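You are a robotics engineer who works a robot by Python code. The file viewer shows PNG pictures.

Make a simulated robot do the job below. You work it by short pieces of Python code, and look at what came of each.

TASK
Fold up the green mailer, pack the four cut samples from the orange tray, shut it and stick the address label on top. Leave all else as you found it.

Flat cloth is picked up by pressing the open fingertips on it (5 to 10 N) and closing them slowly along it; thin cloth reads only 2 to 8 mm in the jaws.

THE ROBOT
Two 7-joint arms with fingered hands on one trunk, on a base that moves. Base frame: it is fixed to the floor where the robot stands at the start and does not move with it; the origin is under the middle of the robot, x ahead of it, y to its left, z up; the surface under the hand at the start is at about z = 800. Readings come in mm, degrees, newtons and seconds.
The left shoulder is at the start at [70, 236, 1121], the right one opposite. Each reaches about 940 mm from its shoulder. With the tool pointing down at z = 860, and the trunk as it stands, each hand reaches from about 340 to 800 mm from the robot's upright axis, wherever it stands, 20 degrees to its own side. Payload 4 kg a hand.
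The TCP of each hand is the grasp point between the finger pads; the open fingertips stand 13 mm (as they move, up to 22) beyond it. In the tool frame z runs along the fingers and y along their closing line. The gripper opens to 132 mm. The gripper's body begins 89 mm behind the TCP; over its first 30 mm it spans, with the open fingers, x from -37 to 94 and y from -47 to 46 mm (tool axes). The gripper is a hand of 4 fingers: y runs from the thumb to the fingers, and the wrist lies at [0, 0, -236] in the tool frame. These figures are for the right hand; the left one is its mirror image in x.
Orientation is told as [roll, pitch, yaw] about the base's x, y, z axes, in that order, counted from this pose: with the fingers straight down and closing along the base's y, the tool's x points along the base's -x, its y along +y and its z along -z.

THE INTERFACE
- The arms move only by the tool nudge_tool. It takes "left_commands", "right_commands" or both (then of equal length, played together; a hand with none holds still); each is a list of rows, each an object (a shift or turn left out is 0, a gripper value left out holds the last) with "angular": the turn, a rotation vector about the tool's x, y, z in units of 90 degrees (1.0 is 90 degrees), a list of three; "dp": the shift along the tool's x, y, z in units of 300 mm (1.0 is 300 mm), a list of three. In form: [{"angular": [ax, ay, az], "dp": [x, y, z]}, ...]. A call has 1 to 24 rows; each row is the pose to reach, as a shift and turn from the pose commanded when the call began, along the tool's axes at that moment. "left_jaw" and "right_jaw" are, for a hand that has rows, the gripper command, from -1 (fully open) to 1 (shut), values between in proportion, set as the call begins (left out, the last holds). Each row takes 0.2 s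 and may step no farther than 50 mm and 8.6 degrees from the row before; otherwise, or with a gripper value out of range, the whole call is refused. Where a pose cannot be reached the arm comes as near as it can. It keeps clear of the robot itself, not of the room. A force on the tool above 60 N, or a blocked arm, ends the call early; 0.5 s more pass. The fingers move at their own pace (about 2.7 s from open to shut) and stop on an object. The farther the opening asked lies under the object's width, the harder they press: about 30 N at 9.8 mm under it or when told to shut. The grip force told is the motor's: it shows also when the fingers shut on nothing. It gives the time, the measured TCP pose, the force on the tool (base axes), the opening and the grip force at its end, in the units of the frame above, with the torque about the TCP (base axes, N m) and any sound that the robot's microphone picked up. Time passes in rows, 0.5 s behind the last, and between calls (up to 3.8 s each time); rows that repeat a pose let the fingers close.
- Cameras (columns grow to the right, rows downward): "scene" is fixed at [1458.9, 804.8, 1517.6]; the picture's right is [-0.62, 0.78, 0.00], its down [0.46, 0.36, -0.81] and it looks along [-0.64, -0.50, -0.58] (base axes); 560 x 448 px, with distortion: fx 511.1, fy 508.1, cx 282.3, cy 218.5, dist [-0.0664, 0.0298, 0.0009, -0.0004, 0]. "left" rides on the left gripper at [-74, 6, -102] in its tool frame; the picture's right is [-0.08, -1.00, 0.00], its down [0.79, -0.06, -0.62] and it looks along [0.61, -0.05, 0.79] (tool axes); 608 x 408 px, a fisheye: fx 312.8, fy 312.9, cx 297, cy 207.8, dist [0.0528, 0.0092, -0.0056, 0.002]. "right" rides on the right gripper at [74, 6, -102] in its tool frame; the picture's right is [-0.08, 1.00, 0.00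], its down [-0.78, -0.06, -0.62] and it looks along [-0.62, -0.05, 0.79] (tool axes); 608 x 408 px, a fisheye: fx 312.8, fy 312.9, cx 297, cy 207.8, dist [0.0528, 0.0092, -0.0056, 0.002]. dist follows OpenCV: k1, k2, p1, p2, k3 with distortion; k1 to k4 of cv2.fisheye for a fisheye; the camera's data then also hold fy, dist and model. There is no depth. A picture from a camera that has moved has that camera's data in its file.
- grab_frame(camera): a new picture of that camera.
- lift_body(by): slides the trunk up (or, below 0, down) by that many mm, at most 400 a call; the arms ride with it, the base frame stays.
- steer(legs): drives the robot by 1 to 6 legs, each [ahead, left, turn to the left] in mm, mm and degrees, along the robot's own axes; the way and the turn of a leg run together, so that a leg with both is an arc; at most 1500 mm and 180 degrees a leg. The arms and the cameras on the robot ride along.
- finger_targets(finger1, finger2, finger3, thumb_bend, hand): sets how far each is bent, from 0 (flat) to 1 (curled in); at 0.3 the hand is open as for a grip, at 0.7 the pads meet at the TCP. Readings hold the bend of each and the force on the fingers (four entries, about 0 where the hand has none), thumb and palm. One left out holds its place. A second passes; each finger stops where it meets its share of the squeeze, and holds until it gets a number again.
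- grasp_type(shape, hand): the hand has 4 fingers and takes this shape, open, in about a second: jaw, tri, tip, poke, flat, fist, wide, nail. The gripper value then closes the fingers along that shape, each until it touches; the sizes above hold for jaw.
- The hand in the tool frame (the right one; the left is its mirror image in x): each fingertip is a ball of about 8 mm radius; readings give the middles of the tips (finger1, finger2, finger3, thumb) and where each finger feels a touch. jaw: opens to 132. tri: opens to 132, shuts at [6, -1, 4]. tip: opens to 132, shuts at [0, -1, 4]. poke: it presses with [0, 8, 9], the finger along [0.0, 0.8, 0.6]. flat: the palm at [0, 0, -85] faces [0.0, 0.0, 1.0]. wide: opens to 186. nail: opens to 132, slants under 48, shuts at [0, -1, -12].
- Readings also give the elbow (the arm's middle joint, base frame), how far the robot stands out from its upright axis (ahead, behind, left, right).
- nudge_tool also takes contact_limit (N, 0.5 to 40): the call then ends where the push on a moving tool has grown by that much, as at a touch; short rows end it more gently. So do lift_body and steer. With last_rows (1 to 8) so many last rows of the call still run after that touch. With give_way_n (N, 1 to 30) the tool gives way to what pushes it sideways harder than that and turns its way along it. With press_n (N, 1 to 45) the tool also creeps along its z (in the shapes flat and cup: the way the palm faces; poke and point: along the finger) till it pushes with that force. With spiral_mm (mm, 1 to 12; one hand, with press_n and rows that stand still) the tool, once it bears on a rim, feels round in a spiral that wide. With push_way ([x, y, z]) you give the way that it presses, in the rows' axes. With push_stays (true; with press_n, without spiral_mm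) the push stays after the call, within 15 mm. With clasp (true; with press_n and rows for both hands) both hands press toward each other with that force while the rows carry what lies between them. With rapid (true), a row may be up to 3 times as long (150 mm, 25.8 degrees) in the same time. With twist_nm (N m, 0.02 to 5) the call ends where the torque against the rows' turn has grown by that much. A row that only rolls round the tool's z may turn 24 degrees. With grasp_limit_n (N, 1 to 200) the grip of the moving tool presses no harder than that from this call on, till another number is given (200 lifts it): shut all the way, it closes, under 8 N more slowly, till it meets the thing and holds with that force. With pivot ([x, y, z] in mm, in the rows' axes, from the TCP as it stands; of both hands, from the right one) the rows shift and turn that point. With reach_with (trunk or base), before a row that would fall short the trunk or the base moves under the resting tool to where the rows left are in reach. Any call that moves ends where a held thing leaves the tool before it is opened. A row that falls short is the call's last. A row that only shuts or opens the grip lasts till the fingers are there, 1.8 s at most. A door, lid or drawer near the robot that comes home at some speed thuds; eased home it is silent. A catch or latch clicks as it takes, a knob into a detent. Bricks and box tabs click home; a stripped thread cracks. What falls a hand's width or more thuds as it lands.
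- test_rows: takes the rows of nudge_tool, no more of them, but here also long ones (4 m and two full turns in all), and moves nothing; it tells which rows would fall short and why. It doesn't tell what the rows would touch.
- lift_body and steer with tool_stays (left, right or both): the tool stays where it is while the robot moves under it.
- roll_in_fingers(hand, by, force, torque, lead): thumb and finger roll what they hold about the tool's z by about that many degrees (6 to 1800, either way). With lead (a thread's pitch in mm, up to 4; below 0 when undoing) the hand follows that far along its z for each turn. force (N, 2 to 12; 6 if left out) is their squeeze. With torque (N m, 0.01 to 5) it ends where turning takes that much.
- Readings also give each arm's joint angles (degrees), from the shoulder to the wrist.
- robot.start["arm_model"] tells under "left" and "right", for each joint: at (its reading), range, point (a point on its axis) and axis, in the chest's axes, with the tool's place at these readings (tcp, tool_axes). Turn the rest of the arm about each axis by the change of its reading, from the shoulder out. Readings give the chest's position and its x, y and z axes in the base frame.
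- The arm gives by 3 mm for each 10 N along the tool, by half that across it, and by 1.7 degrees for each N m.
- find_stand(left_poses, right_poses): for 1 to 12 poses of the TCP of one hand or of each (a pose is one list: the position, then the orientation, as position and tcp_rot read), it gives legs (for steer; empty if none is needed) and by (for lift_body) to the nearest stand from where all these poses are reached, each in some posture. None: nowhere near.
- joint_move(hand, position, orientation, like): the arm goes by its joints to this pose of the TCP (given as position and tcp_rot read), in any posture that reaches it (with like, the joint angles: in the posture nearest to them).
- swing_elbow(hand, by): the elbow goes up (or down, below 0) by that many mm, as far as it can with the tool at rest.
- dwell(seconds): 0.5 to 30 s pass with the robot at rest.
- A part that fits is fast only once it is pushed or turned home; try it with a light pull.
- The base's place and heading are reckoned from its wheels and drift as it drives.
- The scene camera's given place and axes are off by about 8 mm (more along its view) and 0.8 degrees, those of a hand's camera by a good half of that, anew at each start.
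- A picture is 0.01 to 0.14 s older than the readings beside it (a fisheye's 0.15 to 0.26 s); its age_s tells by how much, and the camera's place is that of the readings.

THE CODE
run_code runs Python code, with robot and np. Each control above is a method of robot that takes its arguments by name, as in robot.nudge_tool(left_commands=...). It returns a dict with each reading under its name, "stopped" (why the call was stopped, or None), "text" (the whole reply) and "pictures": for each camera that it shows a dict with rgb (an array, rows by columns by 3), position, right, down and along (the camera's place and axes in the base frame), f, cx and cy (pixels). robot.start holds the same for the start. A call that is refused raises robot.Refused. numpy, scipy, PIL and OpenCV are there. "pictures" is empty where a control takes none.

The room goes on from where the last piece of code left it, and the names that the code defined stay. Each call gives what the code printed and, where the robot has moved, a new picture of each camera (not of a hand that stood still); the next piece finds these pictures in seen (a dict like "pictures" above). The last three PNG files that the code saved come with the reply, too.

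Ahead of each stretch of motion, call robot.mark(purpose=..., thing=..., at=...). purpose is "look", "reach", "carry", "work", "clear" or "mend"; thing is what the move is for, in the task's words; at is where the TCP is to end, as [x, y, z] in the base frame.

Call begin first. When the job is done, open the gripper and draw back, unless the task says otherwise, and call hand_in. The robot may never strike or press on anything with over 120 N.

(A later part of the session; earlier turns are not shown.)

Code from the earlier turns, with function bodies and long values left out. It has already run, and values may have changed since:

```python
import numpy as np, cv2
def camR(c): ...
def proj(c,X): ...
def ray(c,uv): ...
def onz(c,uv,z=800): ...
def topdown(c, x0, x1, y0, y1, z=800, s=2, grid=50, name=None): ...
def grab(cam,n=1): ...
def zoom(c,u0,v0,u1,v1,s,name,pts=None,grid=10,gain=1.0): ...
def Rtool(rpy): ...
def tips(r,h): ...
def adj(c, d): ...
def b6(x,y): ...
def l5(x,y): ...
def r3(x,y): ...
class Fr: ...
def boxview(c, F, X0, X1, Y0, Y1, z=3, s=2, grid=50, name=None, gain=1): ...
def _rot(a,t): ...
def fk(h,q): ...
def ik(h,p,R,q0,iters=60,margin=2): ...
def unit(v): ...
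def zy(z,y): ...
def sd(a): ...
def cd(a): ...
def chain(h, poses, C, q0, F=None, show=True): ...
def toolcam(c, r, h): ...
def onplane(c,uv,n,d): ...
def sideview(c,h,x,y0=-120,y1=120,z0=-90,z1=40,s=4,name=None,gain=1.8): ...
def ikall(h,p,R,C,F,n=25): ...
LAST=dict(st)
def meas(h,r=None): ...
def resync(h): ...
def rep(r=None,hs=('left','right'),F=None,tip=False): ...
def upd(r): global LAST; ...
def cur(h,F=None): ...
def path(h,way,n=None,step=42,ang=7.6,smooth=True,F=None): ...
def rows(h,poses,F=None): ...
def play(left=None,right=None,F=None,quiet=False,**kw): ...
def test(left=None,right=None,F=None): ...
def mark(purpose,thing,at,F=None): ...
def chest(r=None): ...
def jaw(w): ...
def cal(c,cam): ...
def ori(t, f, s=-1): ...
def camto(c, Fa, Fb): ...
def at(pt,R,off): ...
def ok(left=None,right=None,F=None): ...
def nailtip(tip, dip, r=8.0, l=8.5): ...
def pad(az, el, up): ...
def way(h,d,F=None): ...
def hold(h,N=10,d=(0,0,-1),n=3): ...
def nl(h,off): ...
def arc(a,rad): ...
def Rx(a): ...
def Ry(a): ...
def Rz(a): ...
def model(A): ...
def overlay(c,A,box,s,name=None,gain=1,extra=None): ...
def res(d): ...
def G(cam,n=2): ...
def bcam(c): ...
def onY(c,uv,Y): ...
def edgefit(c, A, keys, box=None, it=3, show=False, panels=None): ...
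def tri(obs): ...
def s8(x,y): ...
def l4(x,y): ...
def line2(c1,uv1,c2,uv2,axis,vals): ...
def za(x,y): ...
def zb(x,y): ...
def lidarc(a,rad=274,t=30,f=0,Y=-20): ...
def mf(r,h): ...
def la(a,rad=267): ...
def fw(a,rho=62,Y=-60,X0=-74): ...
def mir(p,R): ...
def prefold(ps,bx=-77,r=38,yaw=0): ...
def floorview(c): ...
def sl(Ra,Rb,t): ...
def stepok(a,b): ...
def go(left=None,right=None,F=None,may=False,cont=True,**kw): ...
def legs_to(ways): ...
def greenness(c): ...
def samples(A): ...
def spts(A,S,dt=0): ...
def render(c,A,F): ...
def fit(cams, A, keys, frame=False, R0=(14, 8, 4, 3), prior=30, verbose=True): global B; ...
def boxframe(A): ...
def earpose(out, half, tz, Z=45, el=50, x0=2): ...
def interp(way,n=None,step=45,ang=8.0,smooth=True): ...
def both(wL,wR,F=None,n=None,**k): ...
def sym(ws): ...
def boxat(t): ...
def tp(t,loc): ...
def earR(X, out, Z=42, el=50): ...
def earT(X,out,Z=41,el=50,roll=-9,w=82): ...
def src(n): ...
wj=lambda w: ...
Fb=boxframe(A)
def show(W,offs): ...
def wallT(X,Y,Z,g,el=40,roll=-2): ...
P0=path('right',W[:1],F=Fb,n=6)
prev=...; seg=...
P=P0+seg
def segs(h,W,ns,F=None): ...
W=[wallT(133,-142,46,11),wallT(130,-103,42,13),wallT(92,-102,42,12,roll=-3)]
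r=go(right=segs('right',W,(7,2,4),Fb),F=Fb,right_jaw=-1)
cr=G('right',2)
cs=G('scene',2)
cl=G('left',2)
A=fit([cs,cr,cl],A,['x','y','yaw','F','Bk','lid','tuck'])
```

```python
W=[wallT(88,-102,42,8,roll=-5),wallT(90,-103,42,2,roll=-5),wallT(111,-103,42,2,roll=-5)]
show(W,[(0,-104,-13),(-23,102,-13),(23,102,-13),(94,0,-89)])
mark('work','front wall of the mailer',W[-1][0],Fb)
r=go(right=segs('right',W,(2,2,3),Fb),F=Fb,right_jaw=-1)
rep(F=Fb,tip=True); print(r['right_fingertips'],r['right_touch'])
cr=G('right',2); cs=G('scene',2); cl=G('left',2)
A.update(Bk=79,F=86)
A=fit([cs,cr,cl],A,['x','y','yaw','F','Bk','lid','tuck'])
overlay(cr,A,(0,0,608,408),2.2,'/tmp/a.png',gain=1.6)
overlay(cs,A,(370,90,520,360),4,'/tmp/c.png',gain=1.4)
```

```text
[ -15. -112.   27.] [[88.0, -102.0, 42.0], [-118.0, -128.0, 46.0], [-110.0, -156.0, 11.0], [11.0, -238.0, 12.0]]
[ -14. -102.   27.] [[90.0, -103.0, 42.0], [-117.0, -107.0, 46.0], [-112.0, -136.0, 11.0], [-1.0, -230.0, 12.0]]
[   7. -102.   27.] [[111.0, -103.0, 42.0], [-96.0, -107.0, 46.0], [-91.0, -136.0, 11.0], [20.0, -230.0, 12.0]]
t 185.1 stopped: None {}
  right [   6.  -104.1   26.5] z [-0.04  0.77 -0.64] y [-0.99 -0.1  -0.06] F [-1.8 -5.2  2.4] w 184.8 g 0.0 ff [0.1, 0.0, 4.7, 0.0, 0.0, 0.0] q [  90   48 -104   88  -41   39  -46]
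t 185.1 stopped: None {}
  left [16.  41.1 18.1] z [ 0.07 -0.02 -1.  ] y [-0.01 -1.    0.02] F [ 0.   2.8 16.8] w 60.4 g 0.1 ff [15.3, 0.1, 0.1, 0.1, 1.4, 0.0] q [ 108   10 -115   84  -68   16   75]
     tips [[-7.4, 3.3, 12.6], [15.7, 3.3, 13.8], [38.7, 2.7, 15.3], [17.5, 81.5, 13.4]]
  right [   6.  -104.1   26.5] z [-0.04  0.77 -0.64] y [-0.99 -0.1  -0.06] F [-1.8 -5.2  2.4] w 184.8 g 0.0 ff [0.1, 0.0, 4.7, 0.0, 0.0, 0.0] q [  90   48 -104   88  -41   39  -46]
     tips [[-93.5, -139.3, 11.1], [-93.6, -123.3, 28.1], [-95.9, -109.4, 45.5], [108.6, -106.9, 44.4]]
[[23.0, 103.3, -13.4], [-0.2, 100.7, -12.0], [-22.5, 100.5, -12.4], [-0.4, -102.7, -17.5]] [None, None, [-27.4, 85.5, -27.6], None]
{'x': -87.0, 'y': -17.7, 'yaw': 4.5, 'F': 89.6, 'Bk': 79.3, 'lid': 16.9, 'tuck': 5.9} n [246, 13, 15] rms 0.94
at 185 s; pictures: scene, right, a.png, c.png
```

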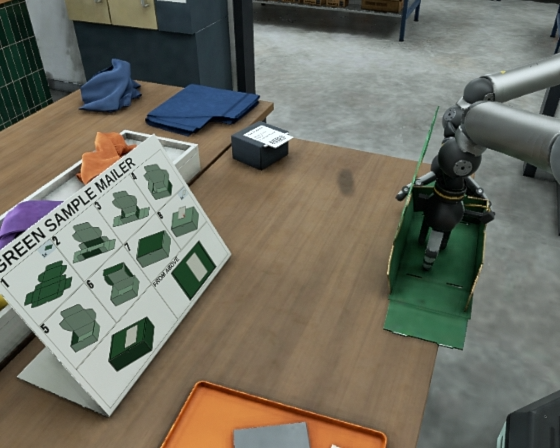

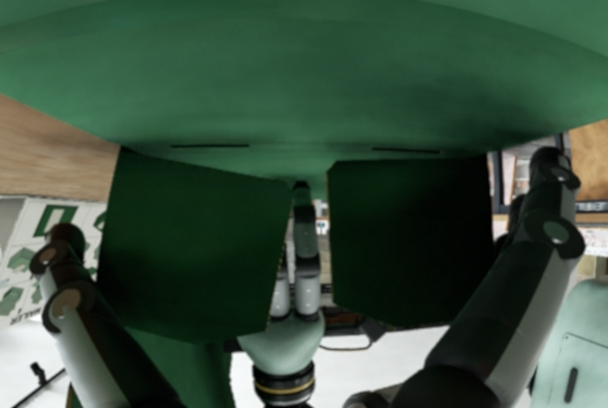

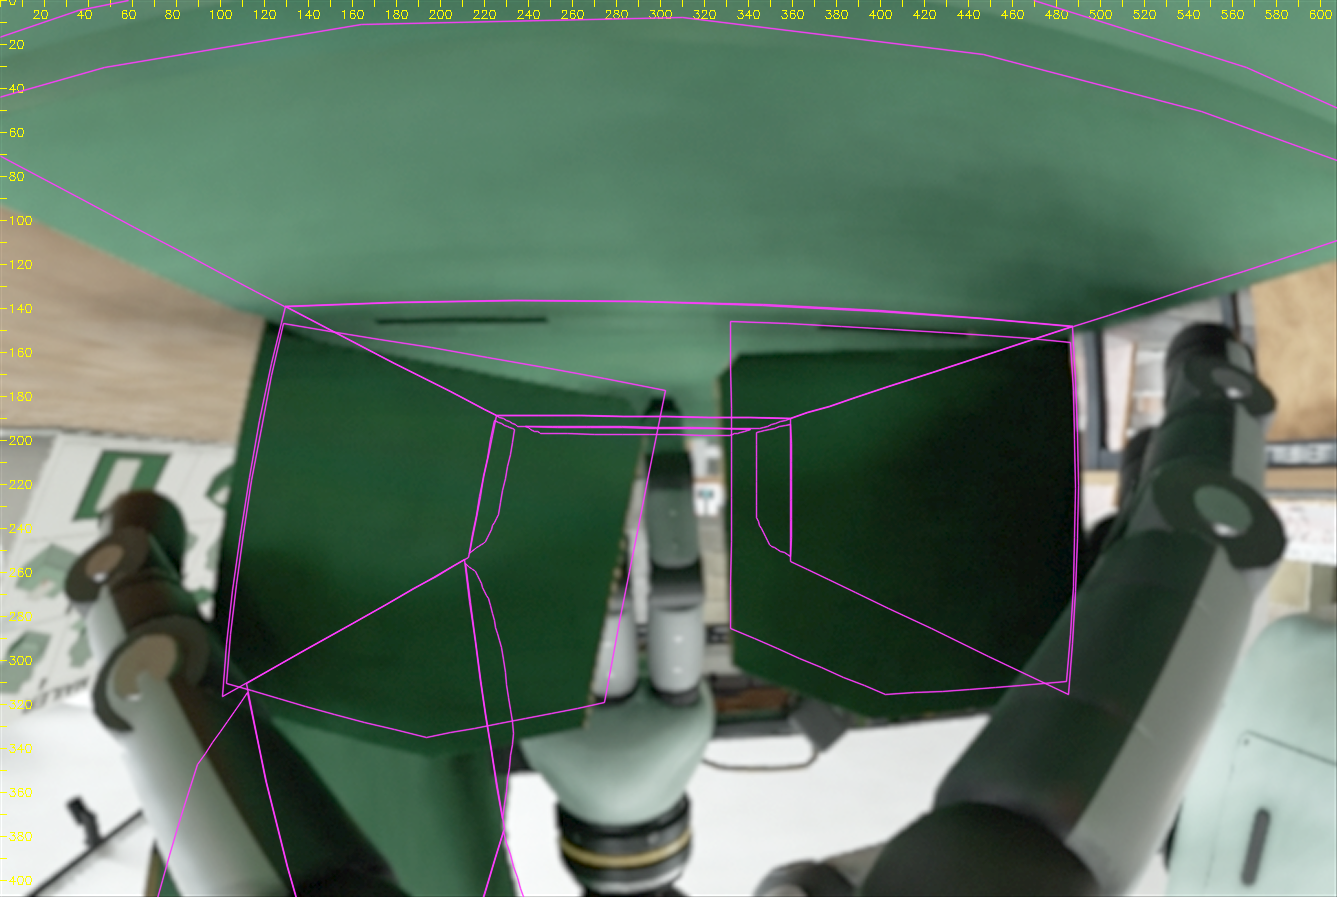

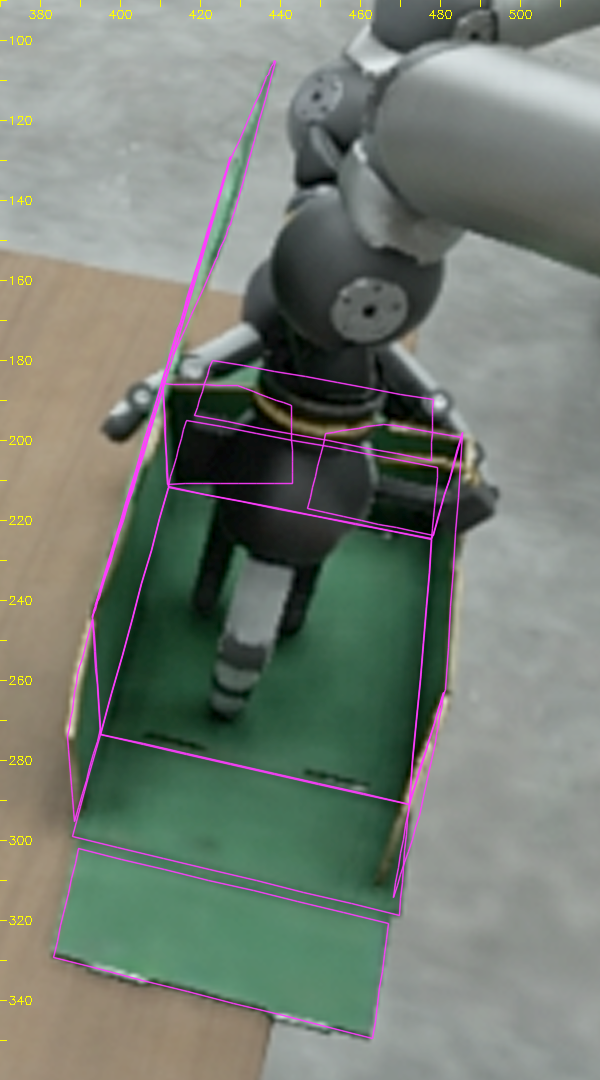

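```python
A.update(x=-86.3,y=-17.6,yaw=4.6); Fb=boxframe(A)
def rollT(u,Z,X=-15,el=20,az=90,w=40):
    return at([X,-117-u,Z],pad(az,el,1),[0,-w/2-9.5,4])
def arc(th,u0=140): return u0*cd(th)+10.5*sd(th), 2.5+u0*sd(th)-10.5*cd(th)
p,R=cur('right',Fb); Rp=pad(72,20,1)
W=[(p+[-9,-24,10],R),(np.array([-12,-168,58.]),sl(R,Rp,0.15)),(np.array([-45,-215,68.]),sl(R,Rp,0.45)),(np.array([-85,-250,45.]),sl(R,Rp,0.8)),rollT(148,-14,X=-94,az=72)]
P=[W[0]]+interp(W,step=30)
for i,(p_,R_) in enumerate(P):
    w=max(40,186-(i+1)*0.2*55)
    print(i,round(w),[(p_+R_@np.array(o,float)).round().tolist() for o in [(0,-w/2-10,0),(23,w/2+8,0),(-23,w/2+8,0),(94,-20,-89),(-37,-47,-89)]])
print(ok(right=P,F=Fb))
C=chest(); q,_=chain('right',[P[-1],rollT(140,-14,X=-66,az=72)]+[rollT(*arc(t),X=x,az=a) for t,x,a in ((15,-60,76),(40,-20,85),(65,-15,90),(90,-15,90))]+[rollT(-61,96),rollT(10,62,el=40,w=64),rollT(10,40,el=70,w=50),rollT(10,22,el=90,w=10)],C,LAST['right_joint angles'],Fb)
```

```text
0 175 [[98.0, -117.0, 43.0], [-91.0, -151.0, 13.0], [-96.0, -122.0, 48.0], [35.0, -253.0, 24.0], [47.0, -167.0, 125.0]]
1 164 [[87.0, -147.0, 46.0], [-95.0, -164.0, 34.0], [-94.0, -136.0, 70.0], [17.0, -276.0, 29.0], [46.0, -195.0, 131.0]]
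2 153 [[74.0, -172.0, 46.0], [-98.0, -175.0, 51.0], [-92.0, -148.0, 87.0], [-2.0, -295.0, 31.0], [43.0, -220.0, 133.0]]
3 142 [[59.0, -191.0, 42.0], [-101.0, -182.0, 62.0], [-88.0, -158.0, 99.0], [-23.0, -308.0, 31.0], [39.0, -241.0, 129.0]]
4 131 [[43.0, -207.0, 39.0], [-103.0, -189.0, 72.0], [-85.0, -167.0, 108.0], [-44.0, -318.0, 31.0], [33.0, -260.0, 124.0]]
5 120 [[26.0, -221.0, 36.0], [-105.0, -195.0, 80.0], [-81.0, -176.0, 114.0], [-65.0, -325.0, 31.0], [24.0, -277.0, 118.0]]
6 109 [[8.0, -232.0, 33.0], [-106.0, -201.0, 85.0], [-78.0, -185.0, 118.0], [-87.0, -330.0, 32.0], [15.0, -292.0, 110.0]]
7 98 [[-10.0, -241.0, 31.0], [-107.0, -208.0, 88.0], [-75.0, -195.0, 118.0], [-108.0, -334.0, 33.0], [4.0, -307.0, 101.0]]
8 87 [[-28.0, -249.0, 27.0], [-110.0, -215.0, 87.0], [-74.0, -206.0, 114.0], [-130.0, -336.0, 33.0], [-10.0, -320.0, 90.0]]
9 76 [[-46.0, -256.0, 22.0], [-113.0, -222.0, 83.0], [-73.0, -216.0, 106.0], [-151.0, -337.0, 32.0], [-25.0, -333.0, 76.0]]
10 65 [[-62.0, -261.0, 18.0], [-115.0, -228.0, 77.0], [-73.0, -227.0, 96.0], [-169.0, -336.0, 31.0], [-39.0, -343.0, 63.0]]
11 54 [[-74.0, -264.0, 14.0], [-115.0, -234.0, 70.0], [-72.0, -237.0, 84.0], [-184.0, -333.0, 31.0], [-53.0, -352.0, 49.0]]
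12 43 [[-83.0, -265.0, 10.0], [-114.0, -238.0, 60.0], [-70.0, -245.0, 70.0], [-195.0, -328.0, 31.0], [-65.0, -358.0, 35.0]]
13 40 [[-90.0, -267.0, -0.0], [-113.0, -241.0, 51.0], [-69.0, -252.0, 56.0], [-204.0, -323.0, 29.0], [-77.0, -363.0, 18.0]]
14 40 [[-95.0, -269.0, -13.0], [-111.0, -243.0, 41.0], [-67.0, -257.0, 41.0], [-209.0, -316.0, 27.0], [-88.0, -365.0, 1.0]]
True
[ -92.  -259.    15.1] err 0 0 [ 52.  84. -81. 105. -15.  44.  51.] elbow [-455. -559.  279.]
[ -64.  -251.    15.1] err 0 0 [ 54.  80. -80. 101. -17.  44.  51.] elbow [-433. -553.  267.]
[ -58.5 -248.8   57.7] err 0 0 [ 60.  79. -78. 100. -26.  48.  51.] elbow [-426. -553.  275.]
[ -19.4 -224.7  113.5] err 0 0 [ 72.  68. -77.  90. -45.  55.  44.] elbow [-359. -531.  276.]
[ -15.  -179.4  154. ] err 0 0 [ 77.  63. -77.  90. -49.  55.  46.] elbow [-329. -516.  284.]
[ -15.  -121.2  171.6] err 0 0 [ 75.  60. -72.  96. -46.  48.  54.] elbow [-314. -506.  277.]
[-15.  -49.7 125.1] err 0 0 [ 70.  53. -73.  98. -40.  38.  56.] elbow [-287. -481.  247.]
[ -15.  -103.4   96.4] err 0 0 [ 83.  53. -81.  97. -57.  32.  52.] elbow [-278. -481.  293.]
[-15.  -95.9  55.6] err 0 0 [ 94.  37. -90.  95. -75.  14.  59.] elbow [-213. -409.  339.]
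[ -15.  -112.5   26. ] err 0 0 [ 101.   25. -103.   91.  -82.   10.   64.] elbow [-181. -340.  373.]
at 185 s; pictures: scene
```

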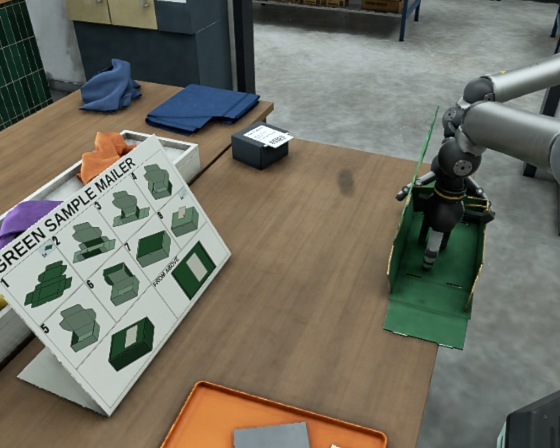

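```python
p,R=cur('right',Fb); Rp=pad(72,25,1)
W=[(p+[-9,-24,10],R),(np.array([-12,-168,58.]),sl(R,Rp,0.15)),(np.array([-45,-215,68.]),sl(R,Rp,0.45)),(np.array([-85,-248,48.]),sl(R,Rp,0.8)),rollT(146,-12,X=-96,az=72,el=25)]
P=[W[0]]+interp(W,step=30)
mark('reach','right side panel of the mailer',W[-1][0],Fb)
r=go(right=P,F=Fb,right_jaw=wj(40))
rep(F=Fb,tip=True); print(r['right_fingertips'],r['right_touch'])
cr=G('right',2); cs=G('scene',2); cl=G('left',2)
A.update(Bk=79,F=80)
A=fit([cs,cr,cl],A,['x','y','yaw','F','Bk','lid','tuck'])
overlay(cr,A,(0,0,608,408),2.2,'/tmp/a.png',gain=1.6)
overlay(cs,A,(370,90,520,360),4,'/tmp/c.png',gain=1.4)
```

```text
t 188.5 stopped: None {}
  right [ -92.4 -257.2   16.1] z [ 0.28  0.86 -0.42] y [0.13 0.4  0.91] F [ 0.2 -0.1  0. ] w 60.3 g 0.0 ff [0.0, 0.0, 0.0, 0.1, 0.0, 0.1] q [ 62  85 -89 108 -20  40  50]
t 188.5 stopped: None {}
  left [17.8 40.8 17.9] z [ 0.06 -0.02 -1.  ] y [-0.   -1.    0.02] F [-0.7  3.6 15.4] w 59.6 g 0.1 ff [15.7, 0.0, 0.1, 0.0, 0.0, 0.1] q [ 107   10 -115   84  -67   16   75]
     tips [[-5.3, 2.8, 12.6], [17.8, 3.0, 13.8], [40.9, 2.7, 15.2], [18.3, 79.5, 13.3]]
  right [ -92.4 -257.2   16.1] z [ 0.28  0.86 -0.42] y [0.13 0.4  0.91] F [ 0.2 -0.1  0. ] w 60.3 g 0.0 ff [0.0, 0.0, 0.0, 0.1, 0.0, 0.1] q [ 62  85 -89 108 -20  40  50]
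     tips [[-110.8, -236.3, 37.1], [-87.5, -242.5, 36.4], [-60.2, -233.2, 107.7], [-94.7, -266.1, -9.1]]
Traceback (most recent call last):
  File "code87", line 6, in <module>
    rep(F=Fb,tip=True); print(r['right_fingertips'],r['right_touch'])
                                                    ~^^^^^^^^^^^^^^^
KeyError: 'right_touch'
at 189 s; pictures: scene, right
```

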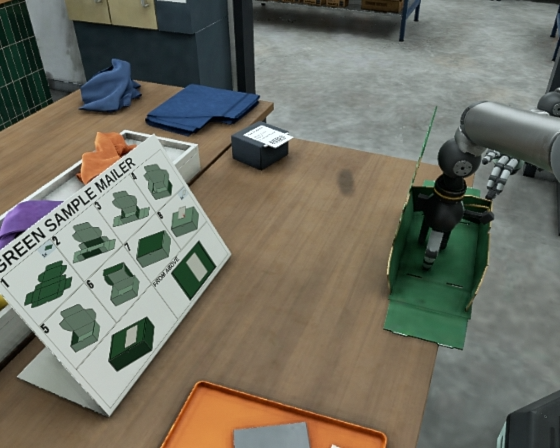

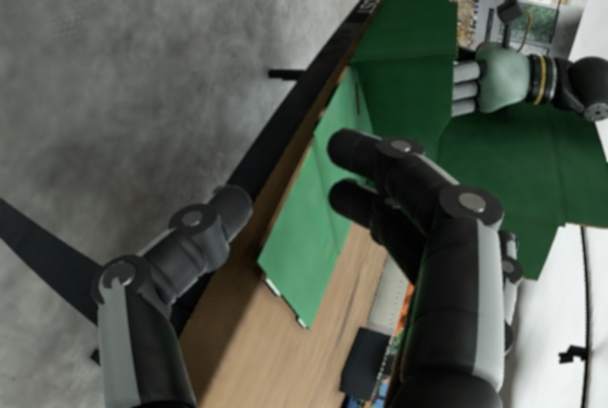

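```python
print(r['right_fingertips'],r['right_bend'])
cr=G('right',3); cs=G('scene',2); cl=G('left',2)
A.update(Bk=79,F=80)
A=fit([cs,cr,cl],A,['x','y','yaw','F','Bk','lid','tuck'])
Ye=np.linspace(-380,0,20); edge=np.c_[-127.5-0.035*Ye,Ye,0*Ye]
overlay(cr,A,(180,0,608,408),3,'/tmp/a.png',gain=1.6,extra=edge)
overlay(cs,A,(370,90,520,360),4,'/tmp/c.png',gain=1.4)
```

```text
[[24.0, 24.9, 4.0], [-0.1, 24.9, 5.6], [-22.9, 97.0, -8.6], [-0.7, -26.7, 2.2]] [0.6, 0.6, 0.08, 0.59]
{'x': -87.9, 'y': -20.7, 'yaw': 4.2, 'F': 82.5, 'Bk': 78.9, 'lid': 16.8, 'tuck': 4.3} n [250, 77, 10] rms 1.00
at 190 s; pictures: a.png, c.png
```

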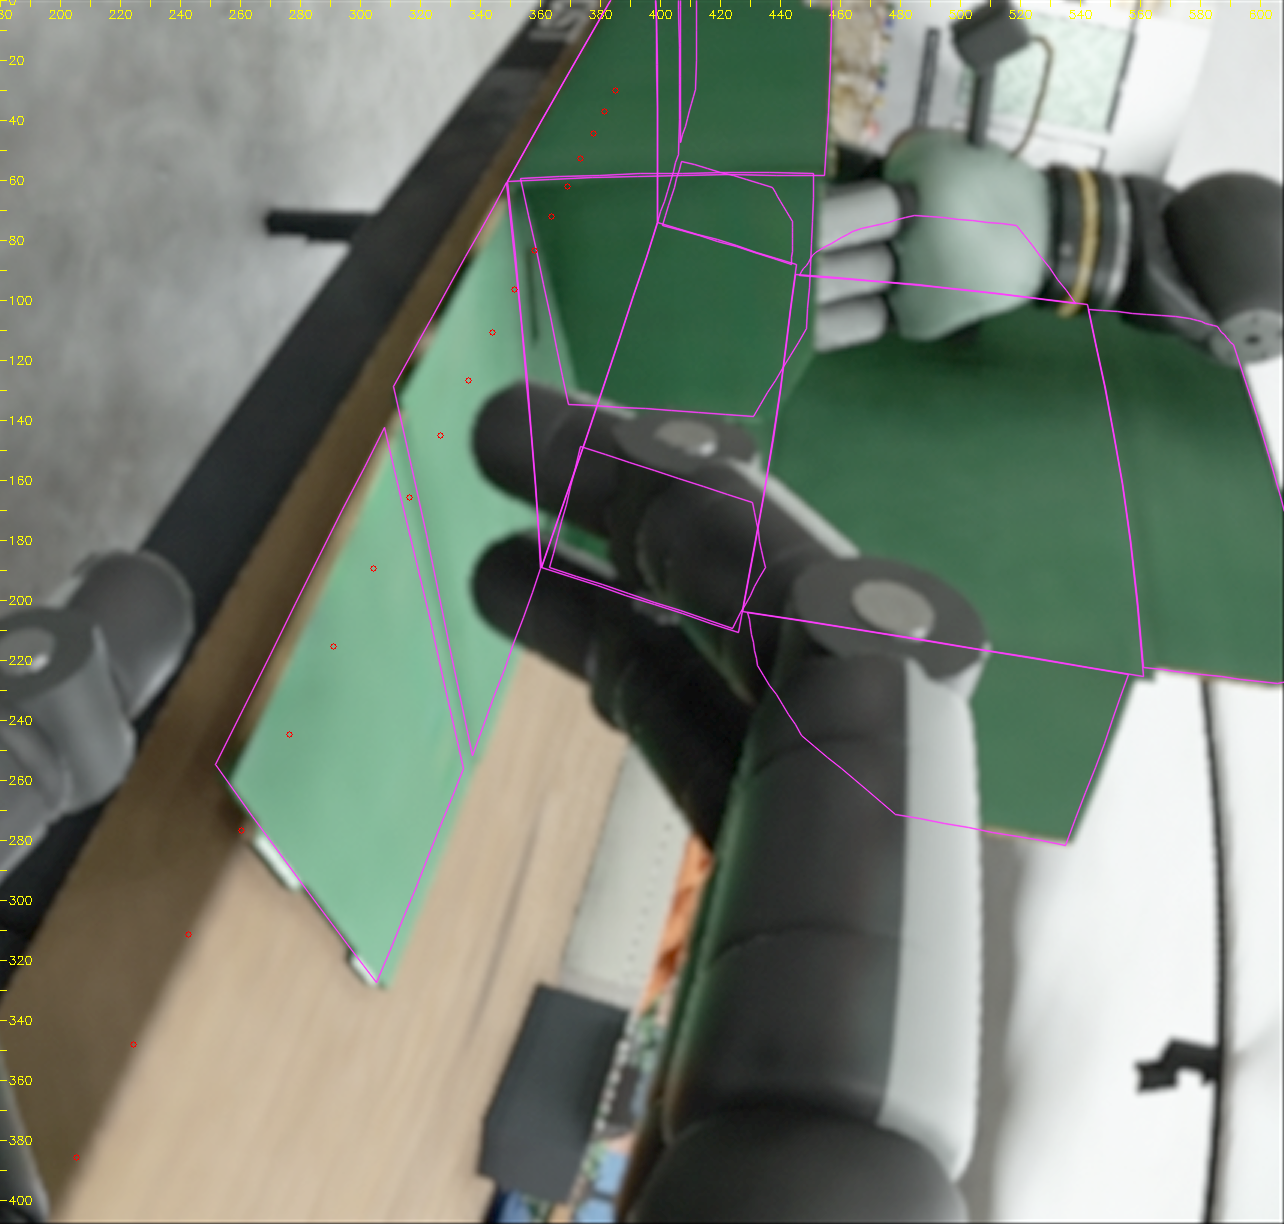

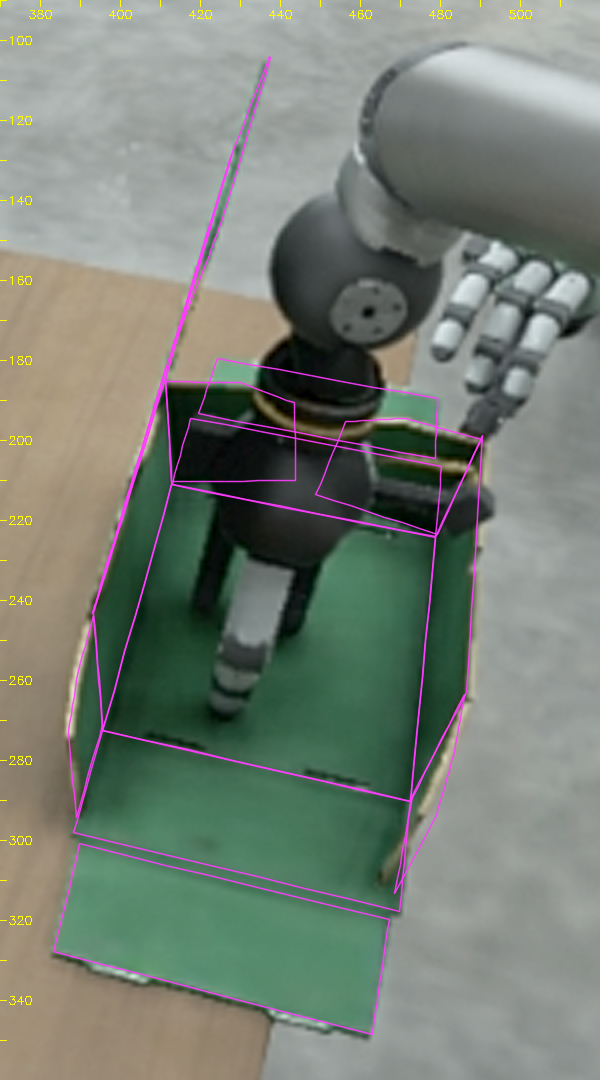

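```python
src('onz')
def onzF(c,uv,z,F):
    o=np.array(c['position'],float); d=ray(c,np.array(uv,float)); d=d[-1] if isinstance(d,tuple) else d
    o=F.l(o); d=d@F.R; return o+d*((z-o[2])/d[...,2])[...,None] if np.ndim(d)>1 else o+d*(z-o[2])/d[2]
zoom(cr,190,110,350,400,4,'/tmp/a.png',gain=1.6)
print(Fb.l(np.array(cr['position'])))
for z in (2.5,3.5):
  print('corner',onzF(cr,(256.5,260.5),z,Fb),'top crease',onzF(cr,(313,136),z,Fb),'base',onzF(cr,(348,66),z,Fb),'far',onzF(cr,(309,330),z,Fb))
  for uv in ((256,283),(238,311),(220,346),(200,386)): print('   edge',onzF(cr,uv,z-2.5,Fb))
```

```text
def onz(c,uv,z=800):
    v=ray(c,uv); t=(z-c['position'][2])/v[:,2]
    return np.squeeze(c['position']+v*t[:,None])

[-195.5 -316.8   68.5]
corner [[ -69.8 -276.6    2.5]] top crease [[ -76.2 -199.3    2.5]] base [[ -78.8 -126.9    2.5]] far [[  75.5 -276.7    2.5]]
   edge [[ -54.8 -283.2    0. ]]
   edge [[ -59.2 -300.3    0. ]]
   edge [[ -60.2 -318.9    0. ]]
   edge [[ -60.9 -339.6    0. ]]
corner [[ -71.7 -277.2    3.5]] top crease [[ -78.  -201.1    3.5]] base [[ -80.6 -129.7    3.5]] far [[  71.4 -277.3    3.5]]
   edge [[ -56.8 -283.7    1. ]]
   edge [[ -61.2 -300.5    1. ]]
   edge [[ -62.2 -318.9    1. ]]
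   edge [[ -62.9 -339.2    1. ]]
at 190 s; pictures: a.png
```

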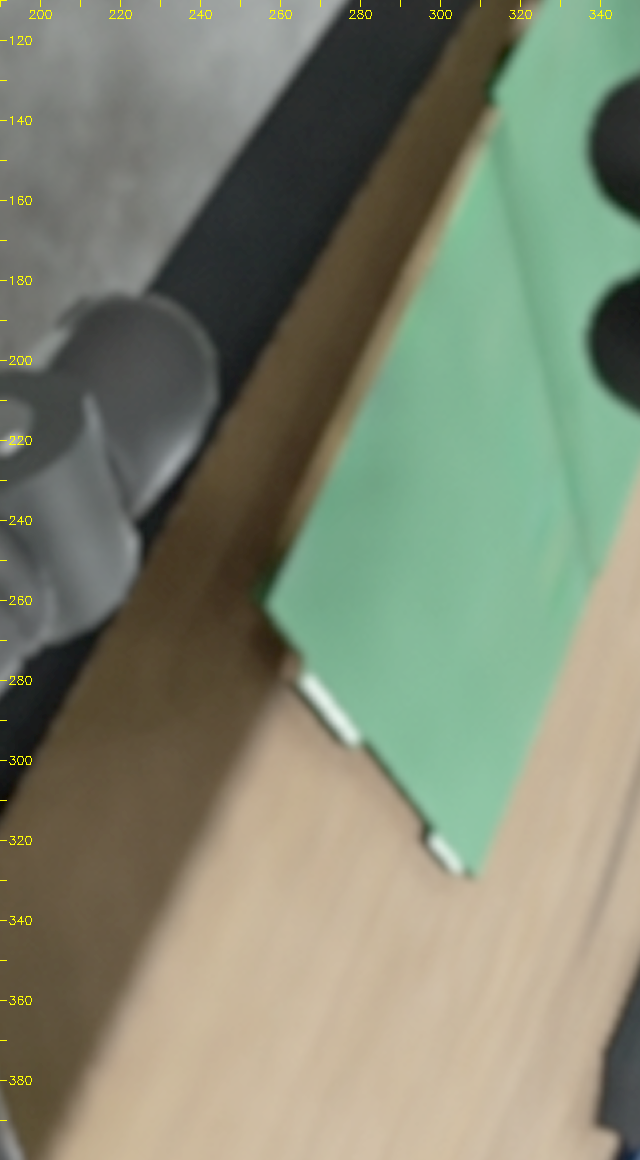

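```python
Y0=-119.5
def rollT(u,Z,X=-15,el=20,az=90,w=40):
    return at([X,Y0-u,Z],pad(az,el,1),[0,-w/2-7.5,3])
W=[rollT(142,-13,X=-80,az=72,el=25),rollT(141,-12,X=-68,az=72,el=25),rollT(141,-2,X=-67.5,az=72,el=25),rollT(*arc(8),X=-66,az=72,el=25)]
W+=[rollT(*arc(t),X=x,az=a,el=e) for t,x,a,e in ((14,-57,74,25),(21,-46,77,24),(29,-35,80,23),(38,-26,83,22),(47,-19,86,21),(56,-16,88,20),(65,-15,90,20),(74,-15,90,20),(82,-15,90,20),(89,-15,90,20))]
mark('work','right side panel of the mailer',W[-1][0],Fb)
r=go(right=W,F=Fb,right_jaw=wj(36))
rep(F=Fb,tip=True); print(r['right_fingertips'],r.get('right_touch'))
cr=G('right',2); cs=G('scene',2); cl=G('left',2)
A.update(sR=85,t1R=3,t2R=3,eFR=90,eBR=90)
overlay(cr,A,(0,0,608,408),2.2,'/tmp/a.png',gain=1.6)
overlay(cl,A,(0,0,608,408),2.2,'/tmp/b.png',gain=1.6)
overlay(cs,A,(370,90,520,360),4,'/tmp/c.png',gain=1.4)
```

```text
t 193.6 stopped: None {}
  right [ -15.4 -120.9  169.6] z [ 0.    0.94 -0.35] y [0.   0.35 0.94] F [-1.  -1.   0.1] w 35.8 g 0.1 ff [0.0, 0.1, 0.0, 0.0, 0.8, 0.0] q [ 80  61 -79  97 -40  48  57]
t 193.6 stopped: None {}
  left [17.8 41.1 18.3] z [ 0.06 -0.02 -1.  ] y [-0.01 -1.    0.02] F [-0.5  3.2 14.8] w 60.0 g 0.1 ff [15.0, 0.0, 0.0, 0.1, 0.2, 0.0] q [ 107   10 -115   84  -67   16   76]
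     tips [[-5.4, 3.1, 12.9], [17.7, 3.3, 14.1], [40.8, 2.9, 15.4], [19.2, 81.1, 13.3]]
  right [ -15.4 -120.9  169.6] z [ 0.    0.94 -0.35] y [0.   0.35 0.94] F [-1.  -1.   0.1] w 35.8 g 0.1 ff [0.0, 0.1, 0.0, 0.0, 0.8, 0.0] q [ 80  61 -79  97 -40  48  57]
     tips [[-38.5, -106.7, 192.4], [-15.2, -107.3, 192.2], [7.6, -108.3, 192.2], [-15.5, -127.2, 143.2]]
[[23.1, 26.3, 5.4], [-0.2, 25.9, 5.0], [-23.0, 25.6, 4.0], [0.1, -26.9, 3.2]] [None, None, None, [0.6, -29.6, 14.1]]
at 194 s; pictures: scene, right, a.png, b.png, c.png
```

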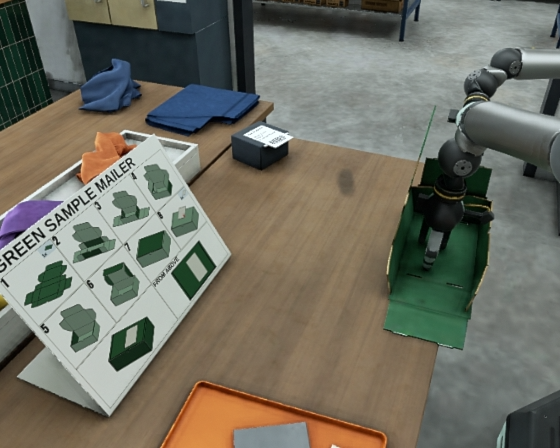

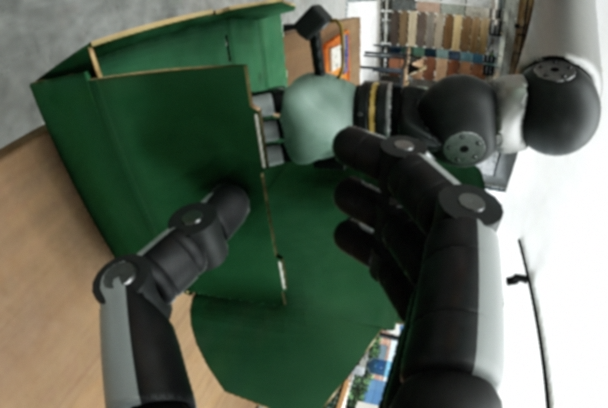

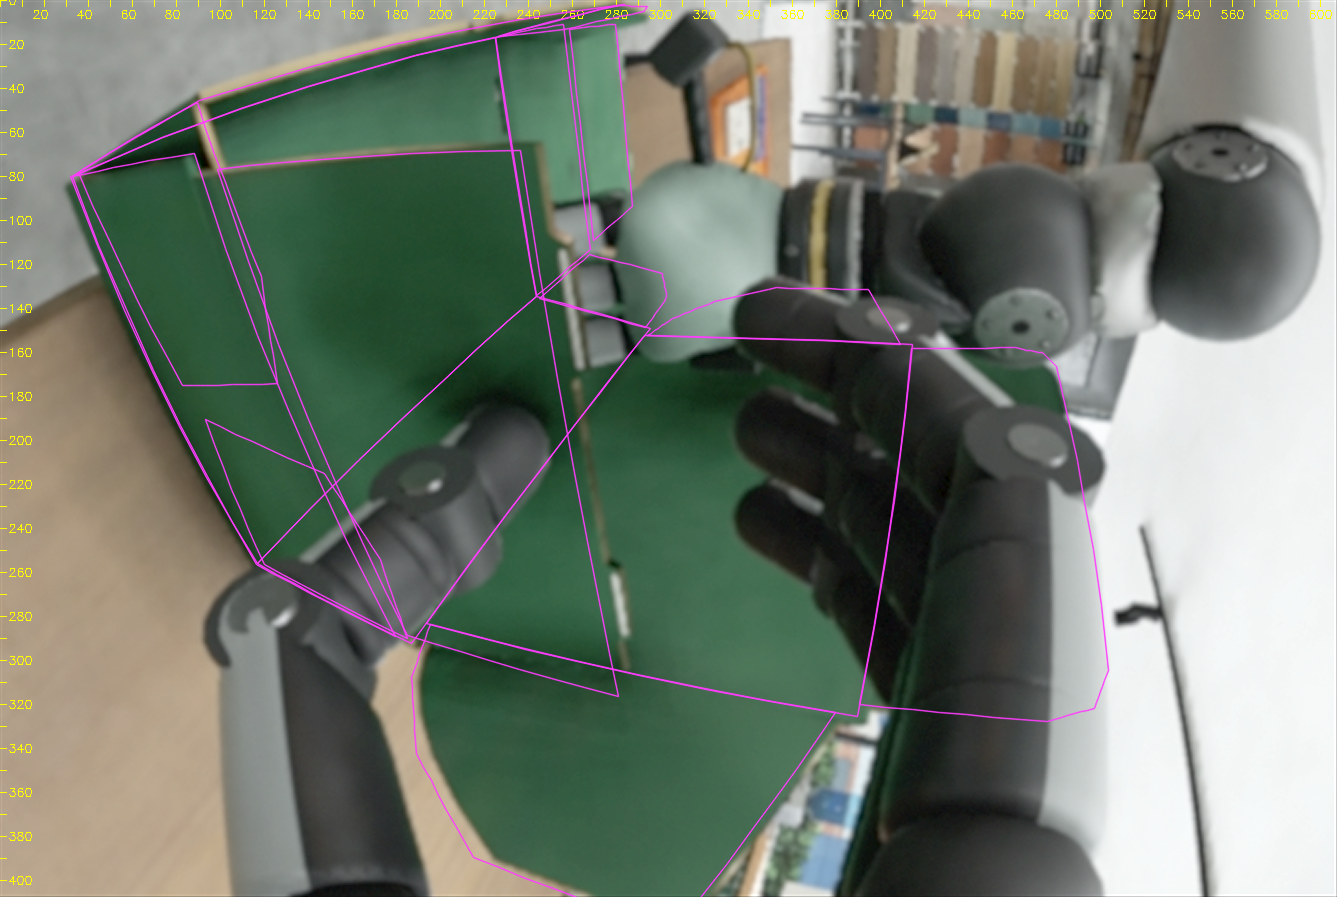

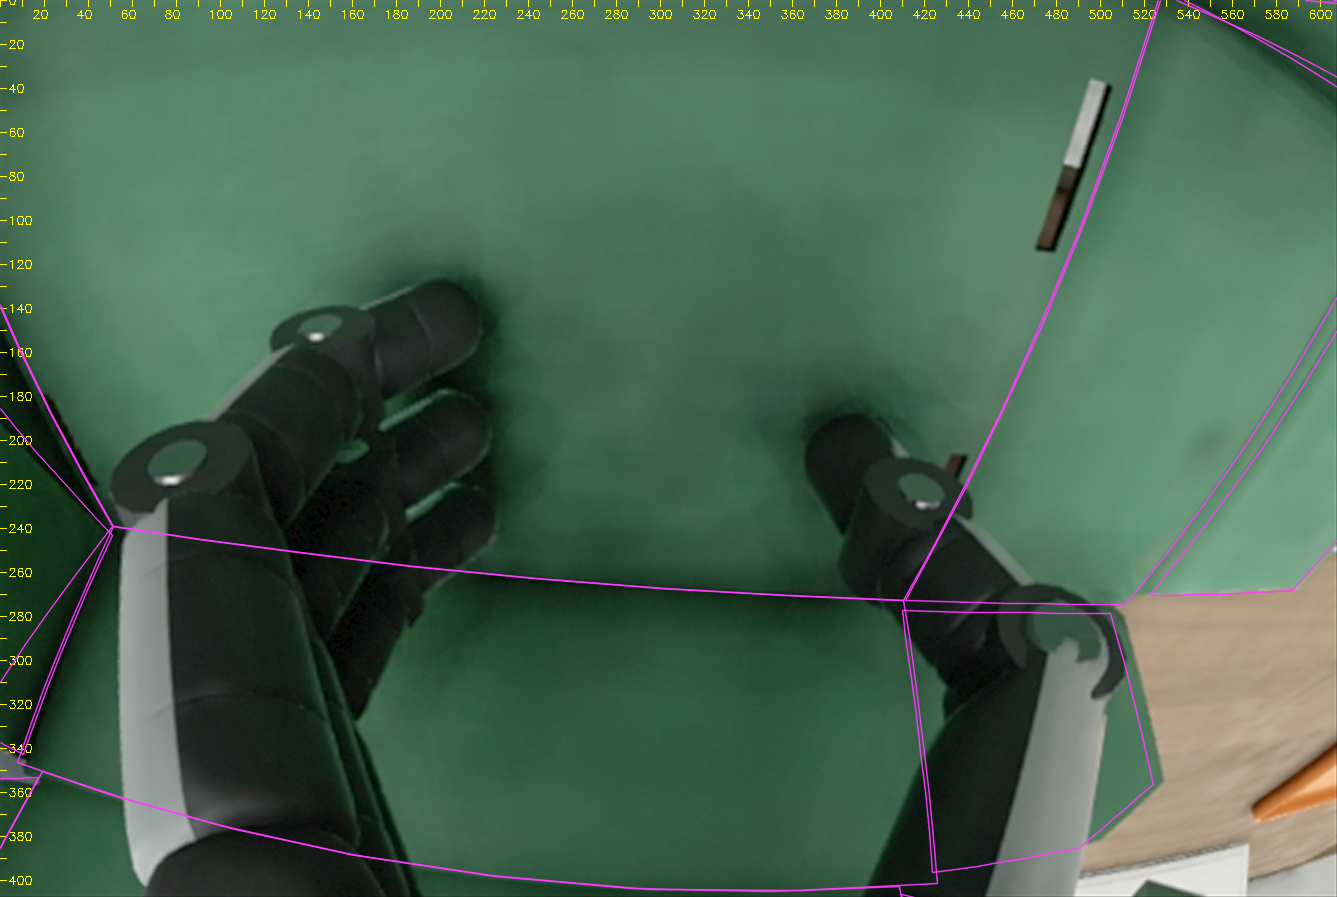

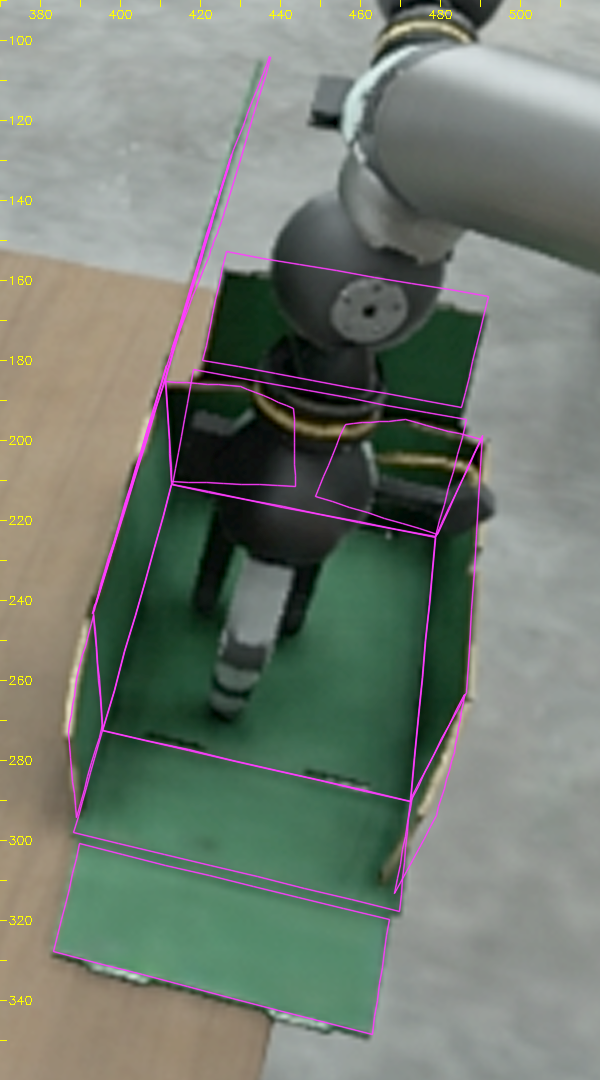

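```python
def inn(psi,d=54,off=10.5,th=90):
    a1=th+psi/2; a2=th+psi
    u=77.5*cd(th)+7*cd(a1)+d*cd(a2)+off*sd(a2); Z=2.5+77.5*sd(th)+7*sd(a1)+d*sd(a2)-off*cd(a2)
    return u,Z
W=[rollT(*inn(s),w=36) for s in (12,22,32,42,52)]
mark('work','right side panel of the mailer',W[-1][0],Fb)
r=go(right=W,F=Fb)
rep(F=Fb,tip=True); print(r['right_fingertips'],r.get('right_touch'))
cr=G('right',2); cs=G('scene',2); cl=G('left',2)
A.update(sR=92,t1R=24,t2R=24,eFR=90,eBR=90,x=-86.8,y=-20,yaw=4.4)
overlay(cr,A,(0,0,608,408),2.2,'/tmp/a.png',gain=1.6)
overlay(cs,A,(370,90,520,360),4,'/tmp/c.png',gain=1.4)
```

```text
t 195.1 stopped: None {}
  right [-17.3 -75.5 151. ] z [ 0.    0.94 -0.35] y [0.   0.35 0.94] F [-0.3 -2.3  0.7] w 35.2 g 0.1 ff [0.0, 0.1, 0.1, 0.0, 2.0, 0.0] q [ 76  58 -78  99 -37  42  59]
t 195.1 stopped: None {}
  left [17.9 40.9 18.1] z [ 0.06 -0.02 -1.  ] y [-0.01 -1.    0.02] F [-0.2  3.8 15.4] w 60.4 g 0.0 ff [14.8, 0.0, 0.1, 0.0, 0.3, 0.0] q [ 107   10 -115   84  -67   16   76]
     tips [[-5.3, 2.9, 12.7], [17.8, 3.1, 13.9], [40.8, 2.7, 15.2], [18.4, 81.1, 14.6]]
  right [-17.3 -75.5 151. ] z [ 0.    0.94 -0.35] y [0.   0.35 0.94] F [-0.3 -2.3  0.7] w 35.2 g 0.1 ff [0.0, 0.1, 0.1, 0.0, 2.0, 0.0] q [ 76  58 -78  99 -37  42  59]
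     tips [[-40.3, -61.3, 173.8], [-17.0, -61.8, 173.6], [5.7, -62.9, 173.6], [-17.5, -81.9, 123.2]]
[[23.1, 26.3, 5.4], [-0.2, 25.9, 5.0], [-23.0, 25.6, 4.0], [0.2, -28.3, 3.6]] [None, None, None, [0.4, -31.3, 15.2]]
at 195 s; pictures: scene, right, a.png, c.png
```

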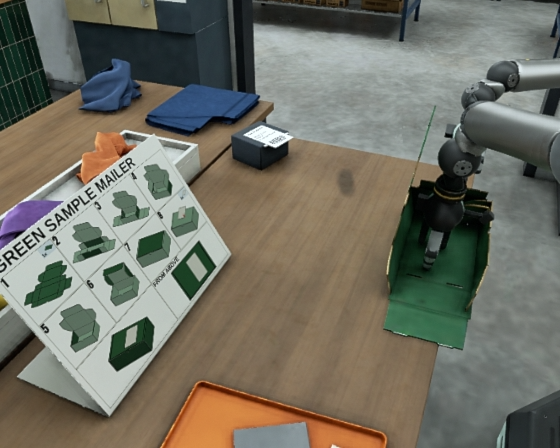

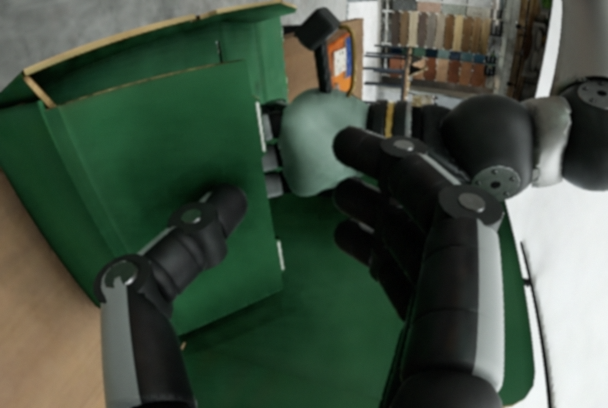

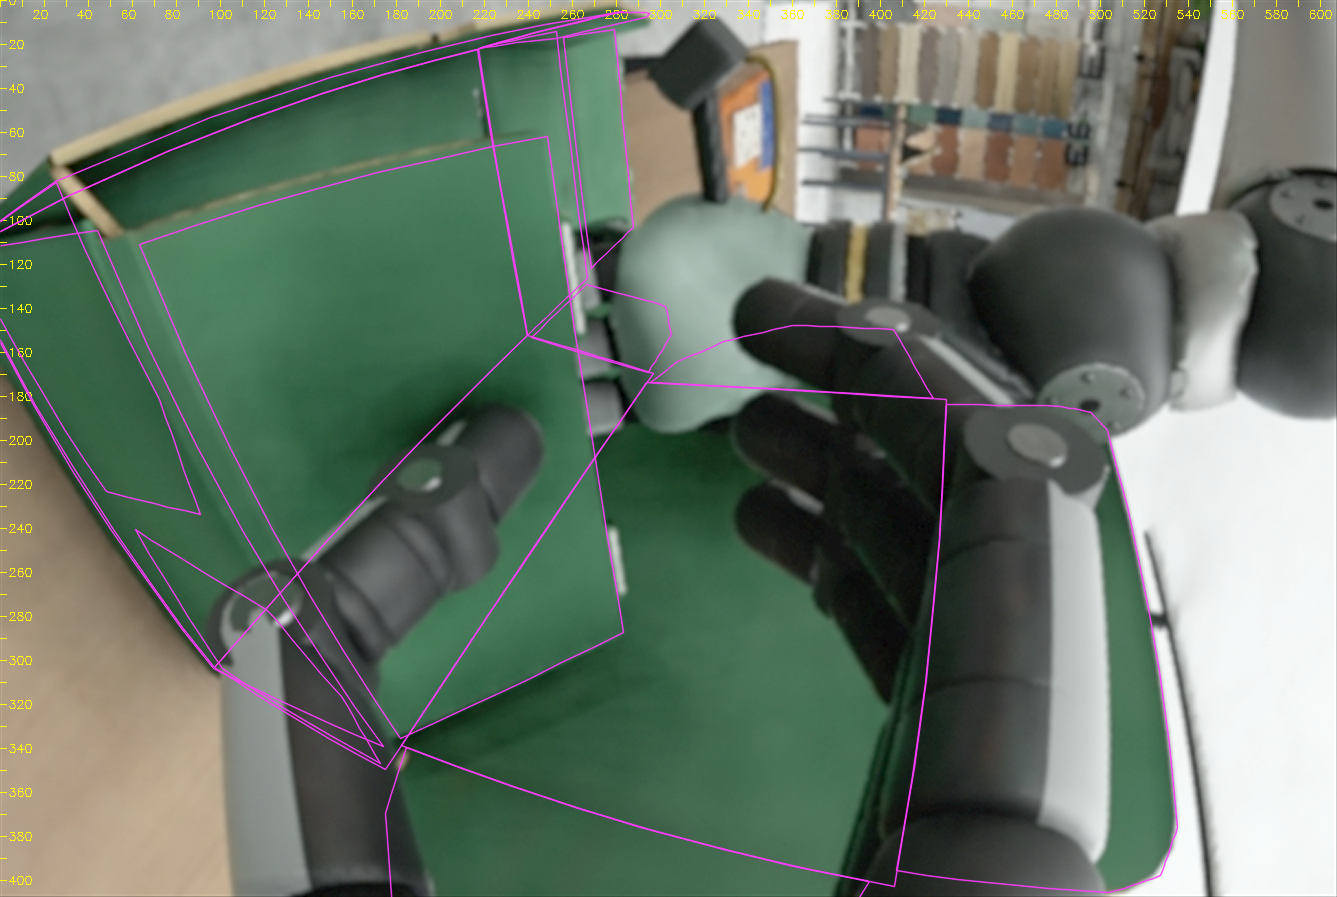

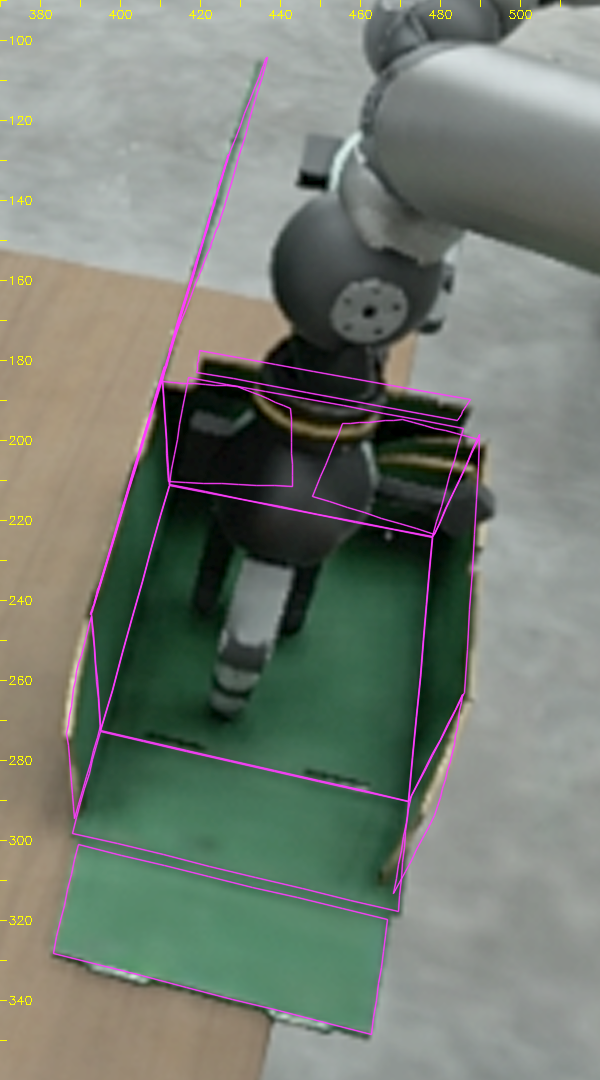

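```python
W=[rollT(*inn(s,th=91),w=38,el=e) for s,e in ((60,24),(69,29),(78,34),(87,38),(96,42))]
mark('work','right side panel of the mailer',W[-1][0],Fb)
r=go(right=W,F=Fb)
rep(F=Fb,tip=True); print(r['right_fingertips'],r.get('right_touch'))
cr=G('right',2); cs=G('scene',2); cl=G('left',2)
A.update(sR=91,t1R=48,t2R=48)
overlay(cr,A,(0,0,608,408),2.2,'/tmp/a.png',gain=1.6)
overlay(cl,A,(0,0,608,408),2.2,'/tmp/b.png',gain=1.6)
overlay(cs,A,(370,90,520,360),4,'/tmp/c.png',gain=1.4)
```

```text
t 196.5 stopped: None {}
  right [-16.1 -42.3 112. ] z [-0.    0.74 -0.67] y [-0.01  0.67  0.74] F [ 1.  -0.   3.3] w 35.7 g 0.0 ff [0.0, 0.0, 0.0, 0.1, 3.5, 0.0] q [ 89  48 -87 100 -52  28  61]
t 196.5 stopped: None {}
  left [17.8 40.7 17.9] z [ 0.06 -0.02 -1.  ] y [-0.01 -1.    0.02] F [-0.3  2.8 16.9] w 60.3 g 0.0 ff [13.6, 0.0, 0.0, 0.0, 3.5, 0.0] q [ 107   10 -115   84  -67   16   76]
     tips [[-5.4, 2.8, 12.5], [17.7, 2.9, 13.7], [40.8, 2.5, 15.0], [18.5, 80.4, 13.3]]
  right [-16.1 -42.3 112. ] z [-0.    0.74 -0.67] y [-0.01  0.67  0.74] F [ 1.  -0.   3.3] w 35.7 g 0.0 ff [0.0, 0.0, 0.0, 0.1, 3.5, 0.0] q [ 89  48 -87 100 -52  28  61]
     tips [[-39.4, -20.8, 127.9], [-16.1, -21.3, 127.9], [6.7, -22.1, 128.4], [-15.6, -57.3, 90.8]]
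[[23.1, 26.3, 5.4], [-0.2, 25.9, 5.0], [-23.0, 25.6, 4.0], [-0.4, -25.8, 3.1]] [None, None, None, [-0.6, -31.9, 10.7]]
at 196 s; pictures: scene, right, a.png, b.png, c.png
```

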